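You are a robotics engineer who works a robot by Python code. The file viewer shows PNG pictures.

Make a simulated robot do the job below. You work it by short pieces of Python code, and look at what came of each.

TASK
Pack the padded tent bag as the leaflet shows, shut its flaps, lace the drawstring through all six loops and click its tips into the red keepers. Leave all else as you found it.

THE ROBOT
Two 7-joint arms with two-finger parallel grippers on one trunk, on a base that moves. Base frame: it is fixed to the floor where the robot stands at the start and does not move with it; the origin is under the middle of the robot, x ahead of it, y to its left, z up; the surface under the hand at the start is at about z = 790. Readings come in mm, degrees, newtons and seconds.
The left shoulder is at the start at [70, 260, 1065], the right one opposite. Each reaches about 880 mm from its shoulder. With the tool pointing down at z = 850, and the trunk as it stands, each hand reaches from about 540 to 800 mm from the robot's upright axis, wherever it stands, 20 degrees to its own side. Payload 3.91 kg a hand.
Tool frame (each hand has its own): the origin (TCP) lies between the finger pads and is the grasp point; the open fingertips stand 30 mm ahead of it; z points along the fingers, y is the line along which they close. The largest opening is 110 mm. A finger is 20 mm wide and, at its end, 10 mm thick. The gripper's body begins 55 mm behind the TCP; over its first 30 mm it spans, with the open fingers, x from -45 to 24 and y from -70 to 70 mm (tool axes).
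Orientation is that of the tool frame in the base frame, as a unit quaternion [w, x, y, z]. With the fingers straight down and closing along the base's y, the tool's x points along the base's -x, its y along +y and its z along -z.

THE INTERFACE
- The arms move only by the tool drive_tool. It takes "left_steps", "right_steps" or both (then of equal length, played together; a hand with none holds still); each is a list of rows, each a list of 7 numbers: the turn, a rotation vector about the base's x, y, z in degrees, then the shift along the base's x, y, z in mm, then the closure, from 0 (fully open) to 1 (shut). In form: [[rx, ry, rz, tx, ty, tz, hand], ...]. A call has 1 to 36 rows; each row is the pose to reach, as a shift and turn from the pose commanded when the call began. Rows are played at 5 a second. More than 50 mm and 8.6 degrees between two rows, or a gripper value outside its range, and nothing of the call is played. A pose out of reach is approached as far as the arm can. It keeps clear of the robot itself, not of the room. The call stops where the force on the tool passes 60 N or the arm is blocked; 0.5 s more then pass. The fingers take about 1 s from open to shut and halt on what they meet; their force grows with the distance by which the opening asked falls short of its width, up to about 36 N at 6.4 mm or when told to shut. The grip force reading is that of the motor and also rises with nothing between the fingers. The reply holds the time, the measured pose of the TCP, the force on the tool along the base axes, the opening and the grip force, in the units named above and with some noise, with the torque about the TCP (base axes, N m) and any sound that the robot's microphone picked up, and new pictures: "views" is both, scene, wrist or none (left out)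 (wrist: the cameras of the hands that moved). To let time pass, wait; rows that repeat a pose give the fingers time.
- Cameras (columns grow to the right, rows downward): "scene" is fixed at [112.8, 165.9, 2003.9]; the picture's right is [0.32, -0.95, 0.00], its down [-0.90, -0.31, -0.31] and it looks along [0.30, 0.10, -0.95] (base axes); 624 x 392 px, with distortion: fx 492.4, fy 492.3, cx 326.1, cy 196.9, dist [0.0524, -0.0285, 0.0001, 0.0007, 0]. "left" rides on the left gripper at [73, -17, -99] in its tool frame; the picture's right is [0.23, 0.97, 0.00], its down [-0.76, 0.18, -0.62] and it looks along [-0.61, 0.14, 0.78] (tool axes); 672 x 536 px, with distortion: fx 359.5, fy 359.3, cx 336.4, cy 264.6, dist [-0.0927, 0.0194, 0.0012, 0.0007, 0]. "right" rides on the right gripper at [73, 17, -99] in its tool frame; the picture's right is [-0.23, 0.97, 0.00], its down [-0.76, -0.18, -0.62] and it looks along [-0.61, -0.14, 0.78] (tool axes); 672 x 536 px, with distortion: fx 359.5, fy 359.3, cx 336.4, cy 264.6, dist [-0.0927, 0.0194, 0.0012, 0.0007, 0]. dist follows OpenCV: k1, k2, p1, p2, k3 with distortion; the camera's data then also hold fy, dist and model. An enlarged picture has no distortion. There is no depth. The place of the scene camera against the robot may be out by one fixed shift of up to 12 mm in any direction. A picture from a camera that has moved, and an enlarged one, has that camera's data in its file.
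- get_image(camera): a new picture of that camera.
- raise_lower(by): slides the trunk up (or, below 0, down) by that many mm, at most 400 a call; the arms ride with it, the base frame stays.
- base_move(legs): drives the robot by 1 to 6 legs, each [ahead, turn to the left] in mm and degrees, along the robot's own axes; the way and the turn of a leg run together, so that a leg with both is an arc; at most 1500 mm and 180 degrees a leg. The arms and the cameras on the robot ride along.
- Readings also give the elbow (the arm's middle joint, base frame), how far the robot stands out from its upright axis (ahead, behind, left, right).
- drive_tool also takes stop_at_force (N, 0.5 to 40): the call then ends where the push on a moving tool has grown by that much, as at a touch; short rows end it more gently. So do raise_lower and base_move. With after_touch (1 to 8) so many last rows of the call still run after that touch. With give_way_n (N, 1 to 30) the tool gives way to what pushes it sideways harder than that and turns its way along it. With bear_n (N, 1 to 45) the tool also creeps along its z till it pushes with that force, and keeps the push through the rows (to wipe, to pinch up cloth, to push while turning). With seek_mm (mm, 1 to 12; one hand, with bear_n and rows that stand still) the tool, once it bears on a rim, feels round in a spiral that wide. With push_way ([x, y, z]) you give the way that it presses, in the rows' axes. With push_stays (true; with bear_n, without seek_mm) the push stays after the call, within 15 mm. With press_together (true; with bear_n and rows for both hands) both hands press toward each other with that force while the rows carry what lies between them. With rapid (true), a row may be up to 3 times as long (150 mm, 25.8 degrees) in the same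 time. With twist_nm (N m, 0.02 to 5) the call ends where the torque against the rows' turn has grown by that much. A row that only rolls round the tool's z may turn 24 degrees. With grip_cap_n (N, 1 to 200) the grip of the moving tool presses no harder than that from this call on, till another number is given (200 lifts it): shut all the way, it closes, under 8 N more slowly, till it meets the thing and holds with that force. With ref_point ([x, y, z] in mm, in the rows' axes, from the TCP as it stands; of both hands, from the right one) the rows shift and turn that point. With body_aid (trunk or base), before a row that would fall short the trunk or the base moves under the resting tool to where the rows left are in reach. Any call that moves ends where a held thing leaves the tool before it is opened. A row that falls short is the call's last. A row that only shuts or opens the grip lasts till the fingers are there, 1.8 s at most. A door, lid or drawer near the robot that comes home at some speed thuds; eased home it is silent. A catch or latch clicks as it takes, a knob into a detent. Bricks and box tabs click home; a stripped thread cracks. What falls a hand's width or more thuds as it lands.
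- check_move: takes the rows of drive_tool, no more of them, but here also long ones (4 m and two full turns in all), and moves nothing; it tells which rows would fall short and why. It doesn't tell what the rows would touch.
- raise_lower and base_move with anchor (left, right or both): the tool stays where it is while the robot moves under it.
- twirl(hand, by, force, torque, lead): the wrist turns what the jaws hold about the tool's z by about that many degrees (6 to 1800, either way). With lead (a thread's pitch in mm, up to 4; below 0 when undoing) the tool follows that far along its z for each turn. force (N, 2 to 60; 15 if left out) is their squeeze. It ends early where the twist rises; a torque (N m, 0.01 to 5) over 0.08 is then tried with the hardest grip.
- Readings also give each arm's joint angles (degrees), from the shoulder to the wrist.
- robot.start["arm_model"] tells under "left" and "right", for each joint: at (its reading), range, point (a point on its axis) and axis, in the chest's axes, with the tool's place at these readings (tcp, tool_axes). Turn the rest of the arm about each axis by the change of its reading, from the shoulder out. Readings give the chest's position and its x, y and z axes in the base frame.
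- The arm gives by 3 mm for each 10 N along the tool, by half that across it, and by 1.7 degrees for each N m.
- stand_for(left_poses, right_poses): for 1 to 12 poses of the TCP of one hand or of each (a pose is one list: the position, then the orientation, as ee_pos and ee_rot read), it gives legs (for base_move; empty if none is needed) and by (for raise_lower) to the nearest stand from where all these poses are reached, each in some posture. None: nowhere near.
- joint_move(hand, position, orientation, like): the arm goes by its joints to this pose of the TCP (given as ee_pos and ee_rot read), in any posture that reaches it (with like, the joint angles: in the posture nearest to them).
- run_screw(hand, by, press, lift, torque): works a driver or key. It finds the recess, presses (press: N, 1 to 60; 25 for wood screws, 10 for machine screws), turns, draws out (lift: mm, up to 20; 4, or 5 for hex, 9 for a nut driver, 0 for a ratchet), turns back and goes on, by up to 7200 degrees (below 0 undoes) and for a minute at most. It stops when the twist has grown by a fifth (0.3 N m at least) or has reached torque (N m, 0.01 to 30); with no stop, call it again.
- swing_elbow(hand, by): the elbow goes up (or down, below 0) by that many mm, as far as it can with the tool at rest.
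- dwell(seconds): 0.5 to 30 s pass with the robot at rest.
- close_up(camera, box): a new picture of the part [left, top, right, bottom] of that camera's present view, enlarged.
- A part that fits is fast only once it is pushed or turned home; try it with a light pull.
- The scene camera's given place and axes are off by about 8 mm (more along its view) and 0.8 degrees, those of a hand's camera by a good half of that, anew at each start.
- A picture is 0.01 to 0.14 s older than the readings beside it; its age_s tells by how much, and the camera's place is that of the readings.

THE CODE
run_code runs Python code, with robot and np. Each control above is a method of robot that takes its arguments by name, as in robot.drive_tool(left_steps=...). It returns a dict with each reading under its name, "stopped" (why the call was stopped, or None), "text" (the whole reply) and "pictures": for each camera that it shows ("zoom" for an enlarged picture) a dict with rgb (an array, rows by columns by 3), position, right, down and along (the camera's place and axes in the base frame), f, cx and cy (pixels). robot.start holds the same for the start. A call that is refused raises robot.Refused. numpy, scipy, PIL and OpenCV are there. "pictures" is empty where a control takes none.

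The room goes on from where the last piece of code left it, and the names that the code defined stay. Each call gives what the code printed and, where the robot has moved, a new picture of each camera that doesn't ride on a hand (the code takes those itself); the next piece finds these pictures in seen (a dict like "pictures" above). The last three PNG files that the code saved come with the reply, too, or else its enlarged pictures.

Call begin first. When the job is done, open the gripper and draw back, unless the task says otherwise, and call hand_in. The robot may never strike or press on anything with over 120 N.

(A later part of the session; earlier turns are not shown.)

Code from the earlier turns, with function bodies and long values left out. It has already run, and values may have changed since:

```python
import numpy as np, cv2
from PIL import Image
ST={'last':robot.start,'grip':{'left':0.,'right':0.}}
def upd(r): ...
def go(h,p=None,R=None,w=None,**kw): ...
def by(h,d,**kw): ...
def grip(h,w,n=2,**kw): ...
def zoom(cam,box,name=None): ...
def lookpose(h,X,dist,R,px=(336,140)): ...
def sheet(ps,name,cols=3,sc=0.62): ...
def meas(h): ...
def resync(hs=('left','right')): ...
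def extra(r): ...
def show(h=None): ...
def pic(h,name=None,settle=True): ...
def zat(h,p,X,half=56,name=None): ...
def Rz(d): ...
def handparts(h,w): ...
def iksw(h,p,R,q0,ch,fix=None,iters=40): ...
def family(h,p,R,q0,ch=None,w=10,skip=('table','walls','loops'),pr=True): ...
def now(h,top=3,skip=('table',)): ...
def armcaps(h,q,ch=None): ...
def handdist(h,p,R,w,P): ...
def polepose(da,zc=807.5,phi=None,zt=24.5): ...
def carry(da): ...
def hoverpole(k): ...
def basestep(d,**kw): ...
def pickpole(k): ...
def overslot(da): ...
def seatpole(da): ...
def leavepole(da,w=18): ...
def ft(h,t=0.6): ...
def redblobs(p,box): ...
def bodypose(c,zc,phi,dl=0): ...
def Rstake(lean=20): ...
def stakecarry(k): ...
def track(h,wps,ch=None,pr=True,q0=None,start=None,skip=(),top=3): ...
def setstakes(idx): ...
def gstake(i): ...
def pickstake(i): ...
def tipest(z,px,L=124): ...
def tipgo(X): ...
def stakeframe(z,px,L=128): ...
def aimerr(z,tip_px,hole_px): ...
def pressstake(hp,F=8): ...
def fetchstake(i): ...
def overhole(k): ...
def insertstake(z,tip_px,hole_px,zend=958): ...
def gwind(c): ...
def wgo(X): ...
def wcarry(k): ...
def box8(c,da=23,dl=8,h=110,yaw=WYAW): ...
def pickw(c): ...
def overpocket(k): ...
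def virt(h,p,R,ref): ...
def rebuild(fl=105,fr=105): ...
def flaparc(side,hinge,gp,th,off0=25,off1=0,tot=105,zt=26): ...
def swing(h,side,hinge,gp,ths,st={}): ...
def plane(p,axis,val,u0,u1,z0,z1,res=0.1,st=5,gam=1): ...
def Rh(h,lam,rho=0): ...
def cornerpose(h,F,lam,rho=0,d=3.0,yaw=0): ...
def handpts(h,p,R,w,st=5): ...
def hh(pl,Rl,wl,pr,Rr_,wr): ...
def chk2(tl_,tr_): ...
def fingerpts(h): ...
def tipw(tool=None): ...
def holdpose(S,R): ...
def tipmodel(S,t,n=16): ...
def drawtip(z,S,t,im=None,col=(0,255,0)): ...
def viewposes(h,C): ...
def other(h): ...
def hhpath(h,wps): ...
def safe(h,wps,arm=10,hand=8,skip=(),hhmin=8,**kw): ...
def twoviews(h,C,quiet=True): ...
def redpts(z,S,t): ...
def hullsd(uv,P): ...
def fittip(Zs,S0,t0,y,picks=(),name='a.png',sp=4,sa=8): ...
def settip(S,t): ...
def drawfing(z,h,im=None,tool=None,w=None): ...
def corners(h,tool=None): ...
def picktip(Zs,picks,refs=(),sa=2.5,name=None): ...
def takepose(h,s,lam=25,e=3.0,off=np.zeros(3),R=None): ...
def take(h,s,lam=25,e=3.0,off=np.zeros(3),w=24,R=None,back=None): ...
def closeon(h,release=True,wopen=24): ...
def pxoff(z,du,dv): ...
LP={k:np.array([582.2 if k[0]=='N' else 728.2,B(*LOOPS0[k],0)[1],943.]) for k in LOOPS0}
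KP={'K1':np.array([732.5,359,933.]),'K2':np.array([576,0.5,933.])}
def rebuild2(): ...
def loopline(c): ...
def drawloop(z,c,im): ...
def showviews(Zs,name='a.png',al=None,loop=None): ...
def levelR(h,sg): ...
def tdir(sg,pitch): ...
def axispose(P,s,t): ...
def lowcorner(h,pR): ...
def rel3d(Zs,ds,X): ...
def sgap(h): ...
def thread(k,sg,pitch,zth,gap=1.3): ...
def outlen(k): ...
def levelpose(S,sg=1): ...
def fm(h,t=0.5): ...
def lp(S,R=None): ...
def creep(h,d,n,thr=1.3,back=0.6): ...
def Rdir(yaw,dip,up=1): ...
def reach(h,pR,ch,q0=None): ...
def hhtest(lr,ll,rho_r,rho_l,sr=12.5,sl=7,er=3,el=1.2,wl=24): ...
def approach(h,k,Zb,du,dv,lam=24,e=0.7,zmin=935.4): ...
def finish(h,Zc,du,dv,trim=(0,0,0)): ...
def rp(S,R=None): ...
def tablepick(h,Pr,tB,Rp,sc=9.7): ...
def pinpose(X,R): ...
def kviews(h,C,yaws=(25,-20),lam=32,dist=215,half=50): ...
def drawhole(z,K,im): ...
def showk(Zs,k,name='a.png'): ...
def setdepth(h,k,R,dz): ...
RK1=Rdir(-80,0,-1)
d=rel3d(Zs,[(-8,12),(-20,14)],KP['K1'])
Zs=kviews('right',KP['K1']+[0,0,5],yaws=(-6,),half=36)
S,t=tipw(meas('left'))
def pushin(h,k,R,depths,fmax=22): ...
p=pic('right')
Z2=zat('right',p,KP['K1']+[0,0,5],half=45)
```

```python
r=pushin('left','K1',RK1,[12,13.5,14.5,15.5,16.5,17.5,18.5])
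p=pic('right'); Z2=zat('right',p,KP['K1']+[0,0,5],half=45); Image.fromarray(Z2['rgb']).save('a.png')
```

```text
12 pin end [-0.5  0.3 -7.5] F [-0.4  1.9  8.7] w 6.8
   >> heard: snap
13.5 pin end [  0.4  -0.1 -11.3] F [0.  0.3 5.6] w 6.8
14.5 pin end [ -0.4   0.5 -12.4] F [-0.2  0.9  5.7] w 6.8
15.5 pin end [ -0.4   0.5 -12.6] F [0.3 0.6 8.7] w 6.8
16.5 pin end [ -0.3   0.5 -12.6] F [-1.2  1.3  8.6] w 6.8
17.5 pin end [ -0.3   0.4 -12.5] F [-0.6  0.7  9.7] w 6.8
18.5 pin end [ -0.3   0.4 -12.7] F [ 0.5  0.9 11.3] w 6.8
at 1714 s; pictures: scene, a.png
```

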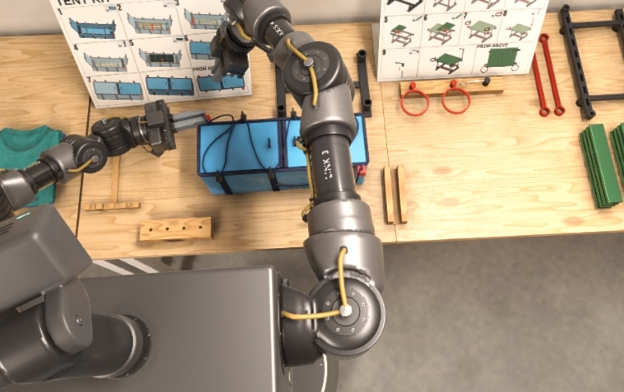

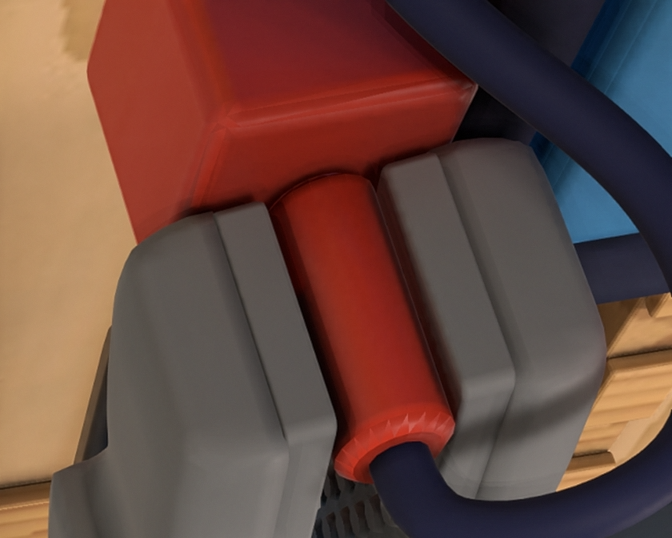

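```python
for dz in (15,13,12,11.2,10.4):
    F=setdepth('left','K1',RK1,dz)
    if F[2]<-1.8: break
for dz in (14.5,12.6): F=setdepth('left','K1',RK1,dz)
r=grip('left',22,n=5)
r=by('left',-RK1[:,2]*25+[0,0,3],step=4,stop_at_force=3,quiet=True)
r=by('left',-RK1[:,2]*50+[0,0,30],step=12,stop_at_force=4)
p=pic('right'); Z2=zat('right',p,KP['K1']+[0,0,10],half=60); Image.fromarray(Z2['rgb']).save('a.png')
```

```text
15 pin end [ -0.2   0.4 -12.7] F [ 0.  -0.8  6.1]
13 pin end [ -0.3   0.5 -12.7] F [-0.9  0.2  2.8]
12 pin end [ -0.4   0.4 -12.7] F [-1.  -0.2  1.9]
11.2 pin end [ -0.4   0.5 -12.7] F [-1.  -0.9 -1.9]
14.5 pin end [ -0.3   0.4 -12.7] F [-1.3  1.6  3.1]
12.6 pin end [ -0.2   0.5 -12.7] F [-2.9  1.7  0.7]
left w 21.8 gf 0.1 F [-0.8  0.4 -0.5]
left p [715.1 458.3 978.7] z [0.17, -0.99, 0.0] x [0.0, 0.0, -1.0] F [-1.3  0.6  0.1] w 21.8 gf 0.0 q [50, 39, -85, 78, 3, 43, 55]
at 1728 s; pictures: scene, a.png
```

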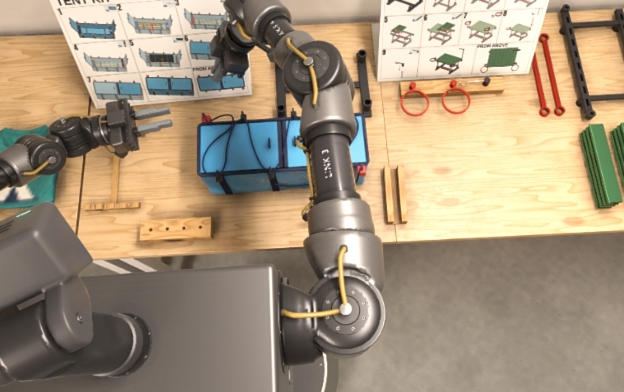

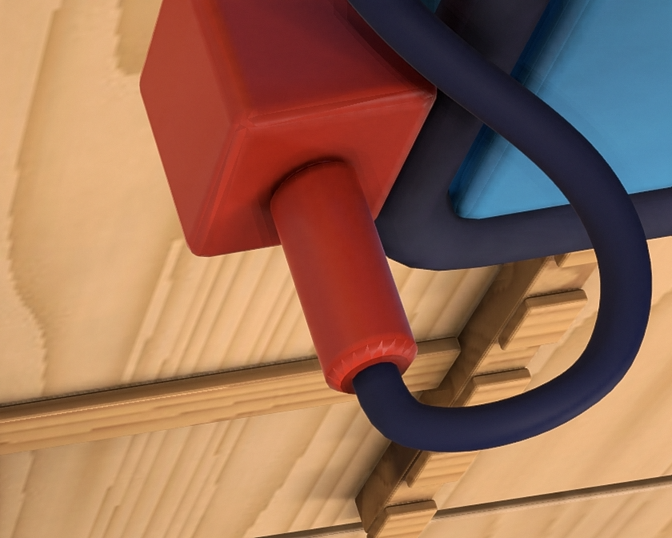

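```python
safe('left',[(np.array([680,520,1060.]),RK1,30),(np.array([640,560,1090.]),Rz(5)@Rh('left',50),30),(np.array([600,590,1110.]),Rh('left',22),30)],step=30,quiet=True)
ims=[]
def inspectloop(keys,C,yaw=20,dist=260):
    Ra=Rz(-yaw)@Rh('right',32); pa=lookpose('right',C,dist,Ra,(200,130))
    safe('right',[(pa,Ra,10)],quiet=True,hand=30); p=pic('right')
    for k in keys:
        X=(LP[k] if k in LP else KP[k]+[0,0,8]); z=zat('right',p,X,half=50); im=cv2.convertScaleAbs(z['rgb'],alpha=1.25)
        cv2.putText(im,k,(15,45),0,1.5,(255,255,0),3); ims.append(im)
inspectloop(['F1'],LP['F1']); inspectloop(['N1'],LP['N1']); inspectloop(['N2'],LP['N2']); inspectloop(['F2'],LP['F2'])
inspectloop(['N3'],LP['N3']); inspectloop(['F3'],LP['F3'])
sheet(ims,'a.png',cols=3,sc=0.7)
```

```text
track left err 0.0 margin 18 [102, 54, -99, 122, -66, 14, 72] arm [(156, 'table', 'fore2')] hand [(77, 'top', 'tip-'), (82, 'top', 'tip+'), (84, 'walls', 'tip-')]
track right err 0.0 margin 24 [86, 36, -91, 120, -57, -11, 100] arm [(183, 'loops', 'fore2')] hand [(49, 'loops', 'tip+'), (51, 'loops', 'tip-'), (60, 'loops', 'fin+')]
track right err 22.8 margin 0 [99, 16, -109, 144, -53, -35, 139] arm [(226, 'loops', 'fore2')] hand [(96, 'loops', 'tip+'), (96, 'loops', 'tip-'), (100, 'tabs', 'tip-')]
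Traceback (most recent call last):
  File "code271", line 9, in <module>
    inspectloop(['F1'],LP['F1']); inspectloop(['N1'],LP['N1']); inspectloop(['N2'],LP['N2']); inspectloop(['F2'],LP['F2'])
                                  ~~~~~~~~~~~^^^^^^^^^^^^^^^^^
  File "code271", line 5, in inspectloop
    safe('right',[(pa,Ra,10)],quiet=True,hand=30); p=pic('right')
    ~~~~^^^^^^^^^^^^^^^^^^^^^^^^^^^^^^^^^^^^^^^^^
  File "code145", line 18, in safe
    return _safe(h,wps,arm,hand,skip,**kw)
  File "code75", line 13, in safe
    t=track(h,wps,skip=skip); assert t['err']<3 and t['arm']>=arm and t['hand']>=hand,'not clear'
                                     ^^^^^^^^^^^^^^^^^^^^^^^^^^^^^^^^^^^^^^^^^^^^^^^^
AssertionError: not clear
at 1733 s; pictures: scene, 1969_zoom.png
```

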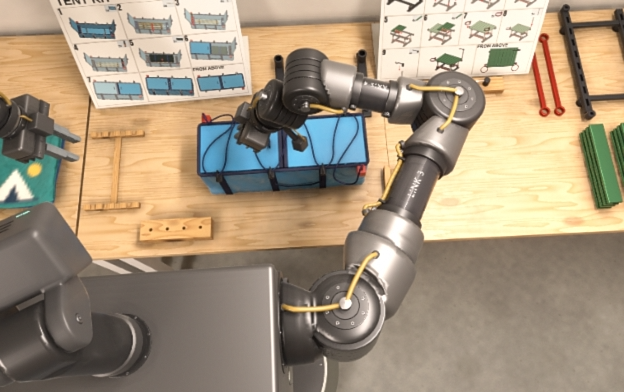

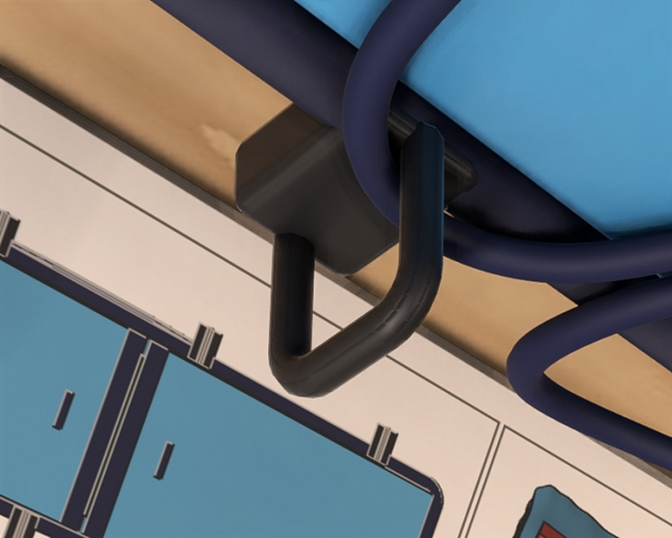

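```python
def inspectloop(keys,C,dist=260):
    for yaw,lam in ((20,32),(10,30),(0,28),(-10,25),(0,15),(10,10),(20,0)):
        Ra=Rz(-yaw)@Rh('right',lam); pa=lookpose('right',C,dist,Ra,(200,130))
        t=track('right',[(pa,Ra,10)],pr=False)
        if t['err']<1 and t['margin']>5 and t['hand']>35: break
    else: print('no view',keys); return
    safe('right',[(pa,Ra,10)],quiet=True,hand=30); p=pic('right')
    for k in keys:
        X=(LP[k] if k in LP else KP[k]+[0,0,8]); z=zat('right',p,X,half=50); im=cv2.convertScaleAbs(z['rgb'],alpha=1.25)
        cv2.putText(im,k,(15,45),0,1.5,(255,255,0),3); ims.append(im)
for k in ('N1','N2','F2','N3','F3'): inspectloop([k],LP[k])
sheet(ims,'a.png',cols=3,sc=0.7)
```

```text
track right err 0.0 margin 8 [95, 27, -99, 136, -58, -5, 97] arm [(230, 'loops', 'fore2')] hand [(95, 'loops', 'tip+'), (95, 'loops', 'tip-'), (99, 'tabs', 'tip-')]
track right err 0.0 margin 8 [110, 8, -111, 132, -64, 4, 141] arm [(252, 'loops', 'fore2')] hand [(110, 'loops', 'tip-'), (123, 'loops', 'tip+'), (126, 'top', 'tip-')]
track right err 0.0 margin 11 [87, 54, -91, 122, -56, -2, 85] arm [(228, 'loops', 'fore2')] hand [(87, 'loops', 'tip+'), (87, 'loops', 'tip-'), (87, 'tabs', 'tip-')]
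track right err 0.0 margin 6 [89, 74, -90, 138, -64, 11, 66] arm [(232, 'loops', 'fore2')] hand [(81, 'loops', 'tip+'), (81, 'loops', 'tip-'), (93, 'tabs', 'tip-')]
track right err 0.0 margin 10 [84, 69, -87, 114, -59, 10, 67] arm [(251, 'top', 'fore2')] hand [(100, 'loops', 'tip-'), (101, 'loops', 'tip+'), (102, 'top', 'tip+')]
at 1744 s; pictures: scene, a.png
```

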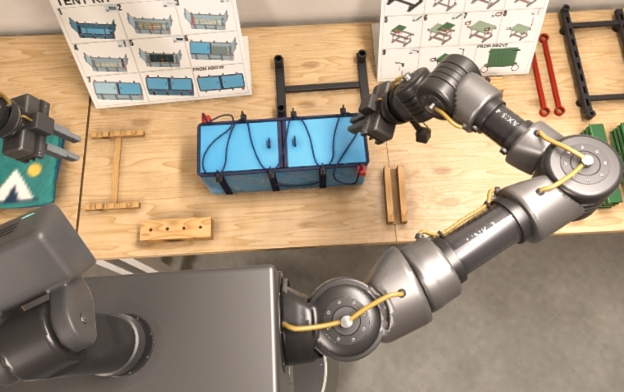

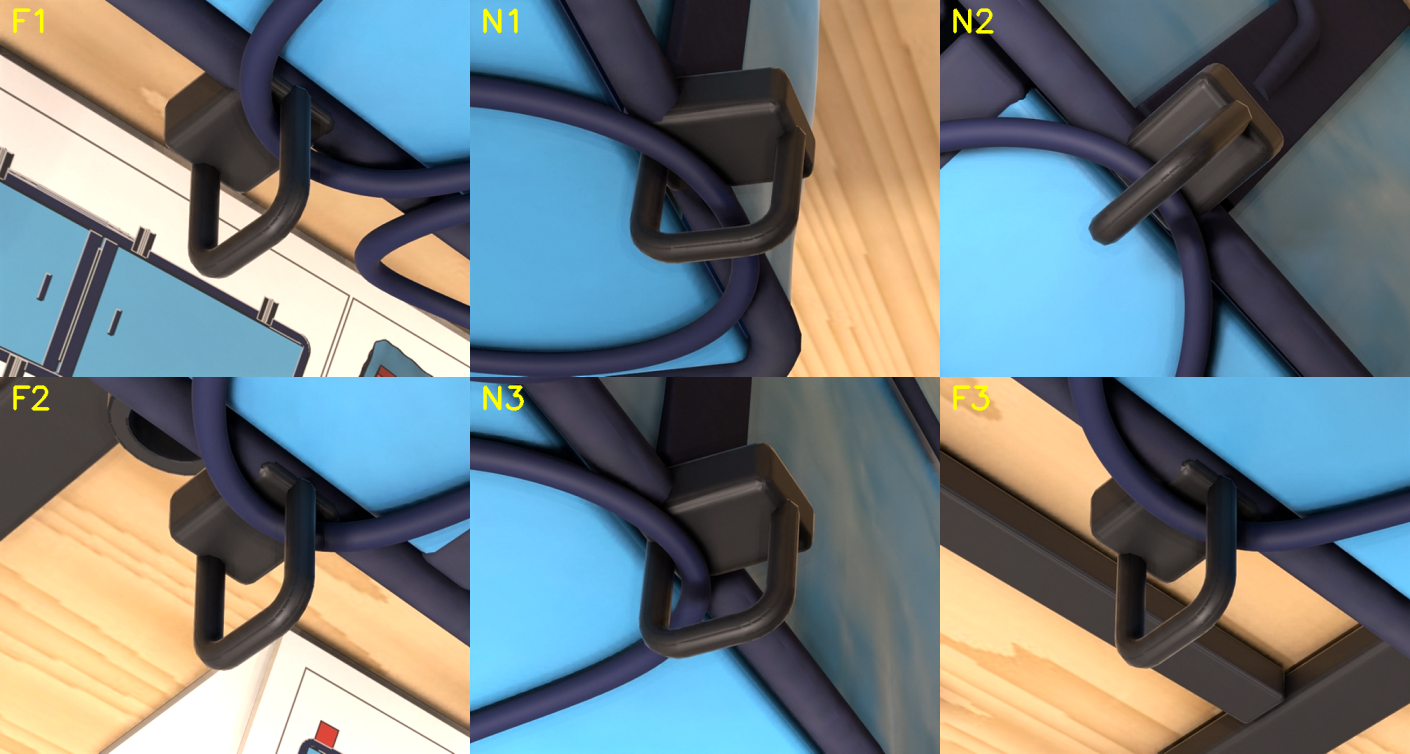

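```python
safe('right',[(np.array([580,20,1130.]),Rh('right',20),100)],quiet=True)
safe('left',[(np.array([590,620,1130.]),Rh('left',20),100)],quiet=True)
r=upd(robot.base_move(legs=[[-200,0]])); print(r['stopped']); r=upd(robot.dwell(seconds=2)); resync(); show()
z=zoom('scene',[180,90,390,215],'b.png')
cur=robot.get_image(camera='scene')['pictures']['scene']['rgb']; st=robot.start['pictures']['scene']['rgb']
Image.fromarray(cv2.resize(np.vstack([st[:280],cur[:280]]),None,fx=2,fy=2,interpolation=cv2.INTER_CUBIC)).save('a.png')
z=zoom('scene',[335,145,385,190],'c.png')
```

```text
track right err 0.0 margin 13 [110, 62, -104, 122, -71, 20, 63] arm [(271, 'top', 'fore2')] hand [(108, 'loops', 'tip-'), (114, 'loops', 'tip+'), (118, 'top', 'tip+')]
track left err 0.0 margin 16 [109, 57, -103, 123, -68, 18, 71] arm [(403, 'leaflet', 'fore2')] hand [(262, 'top', 'tip+'), (265, 'top', 'tip-'), (270, 'walls', 'tip+')]
None
left p [ 390.6  620.6 1130.5] z [0.0, -0.34, -0.94] x [-0.0, 0.94, -0.34] F [-0.6  0.7 -0.4] w 99.3 gf 0.0 q [105, 57, -96, 124, -72, 17, 71]
right p [ 378.6   23.1 1129.8] z [0.0, 0.34, -0.94] x [0.0, -0.94, -0.34] F [-0.7 -0.1  0.8] w 100.4 gf 0.1 q [112, 62, -105, 123, -70, 20, 64]
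at 1751 s; pictures: scene, b.png, a.png, c.png
```

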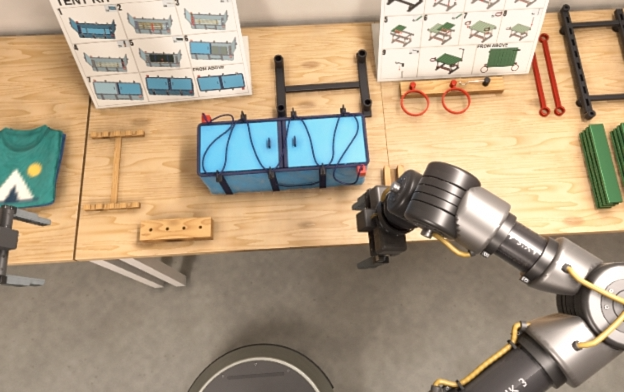

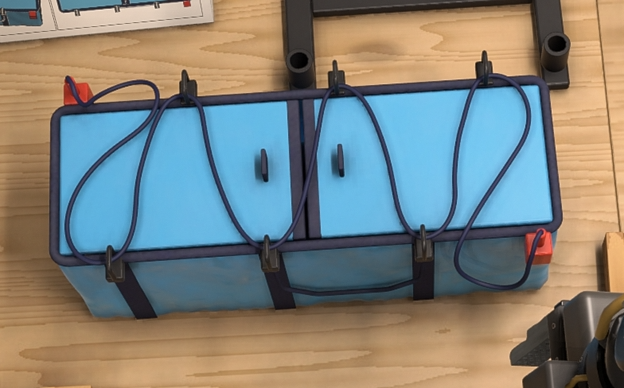

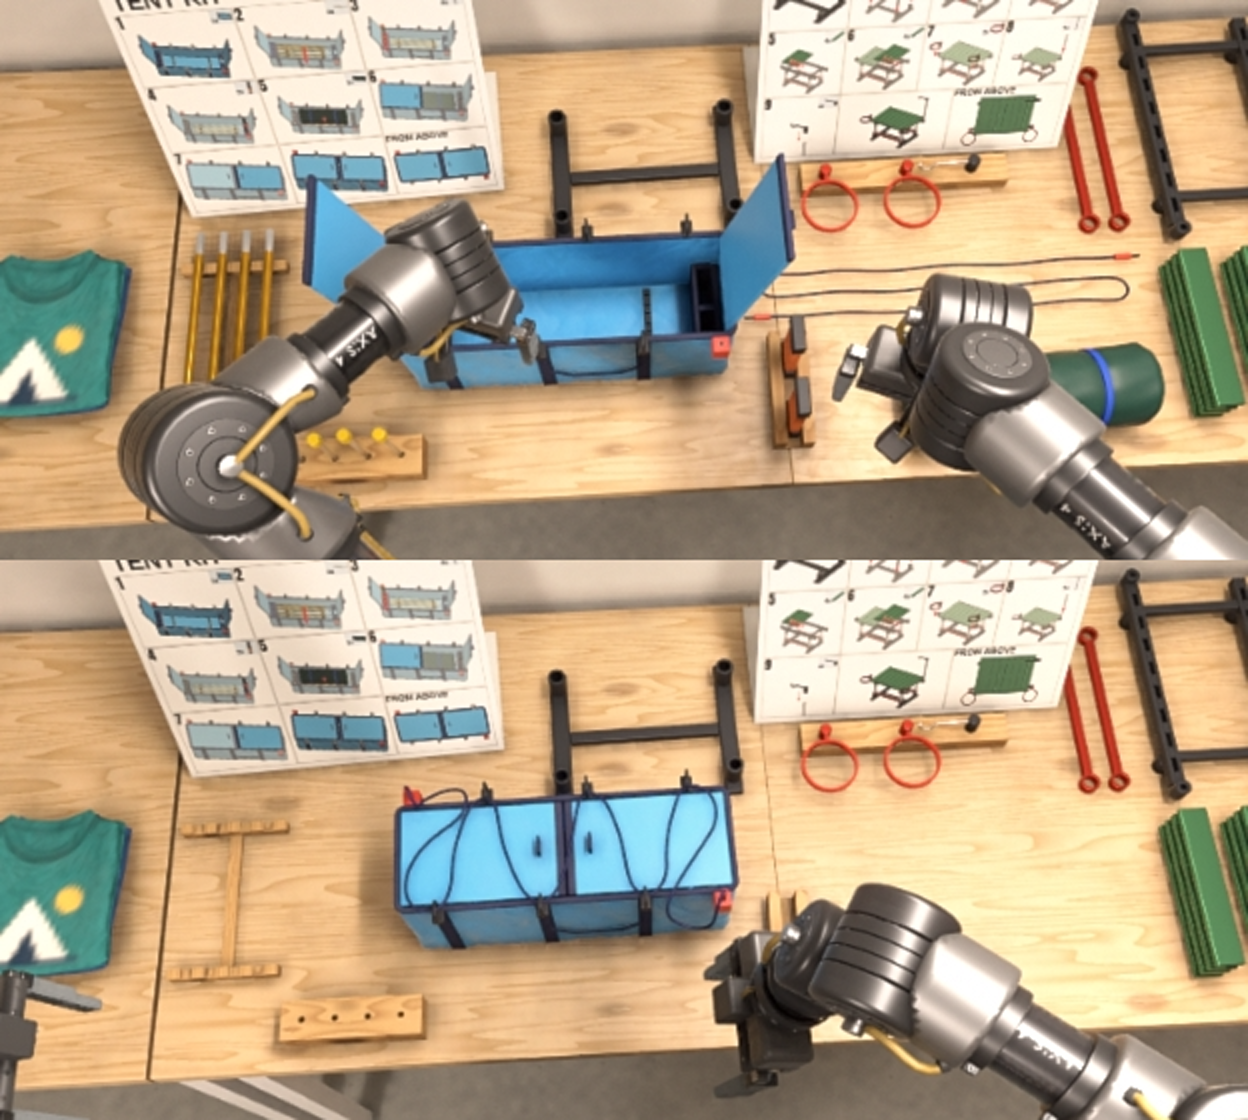

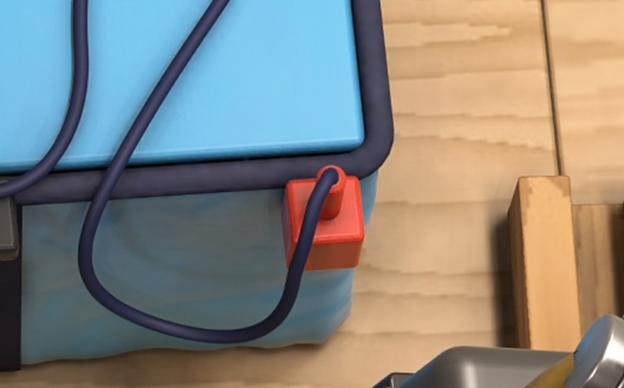

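Request:
hand_in()

```text
Handed in.
```

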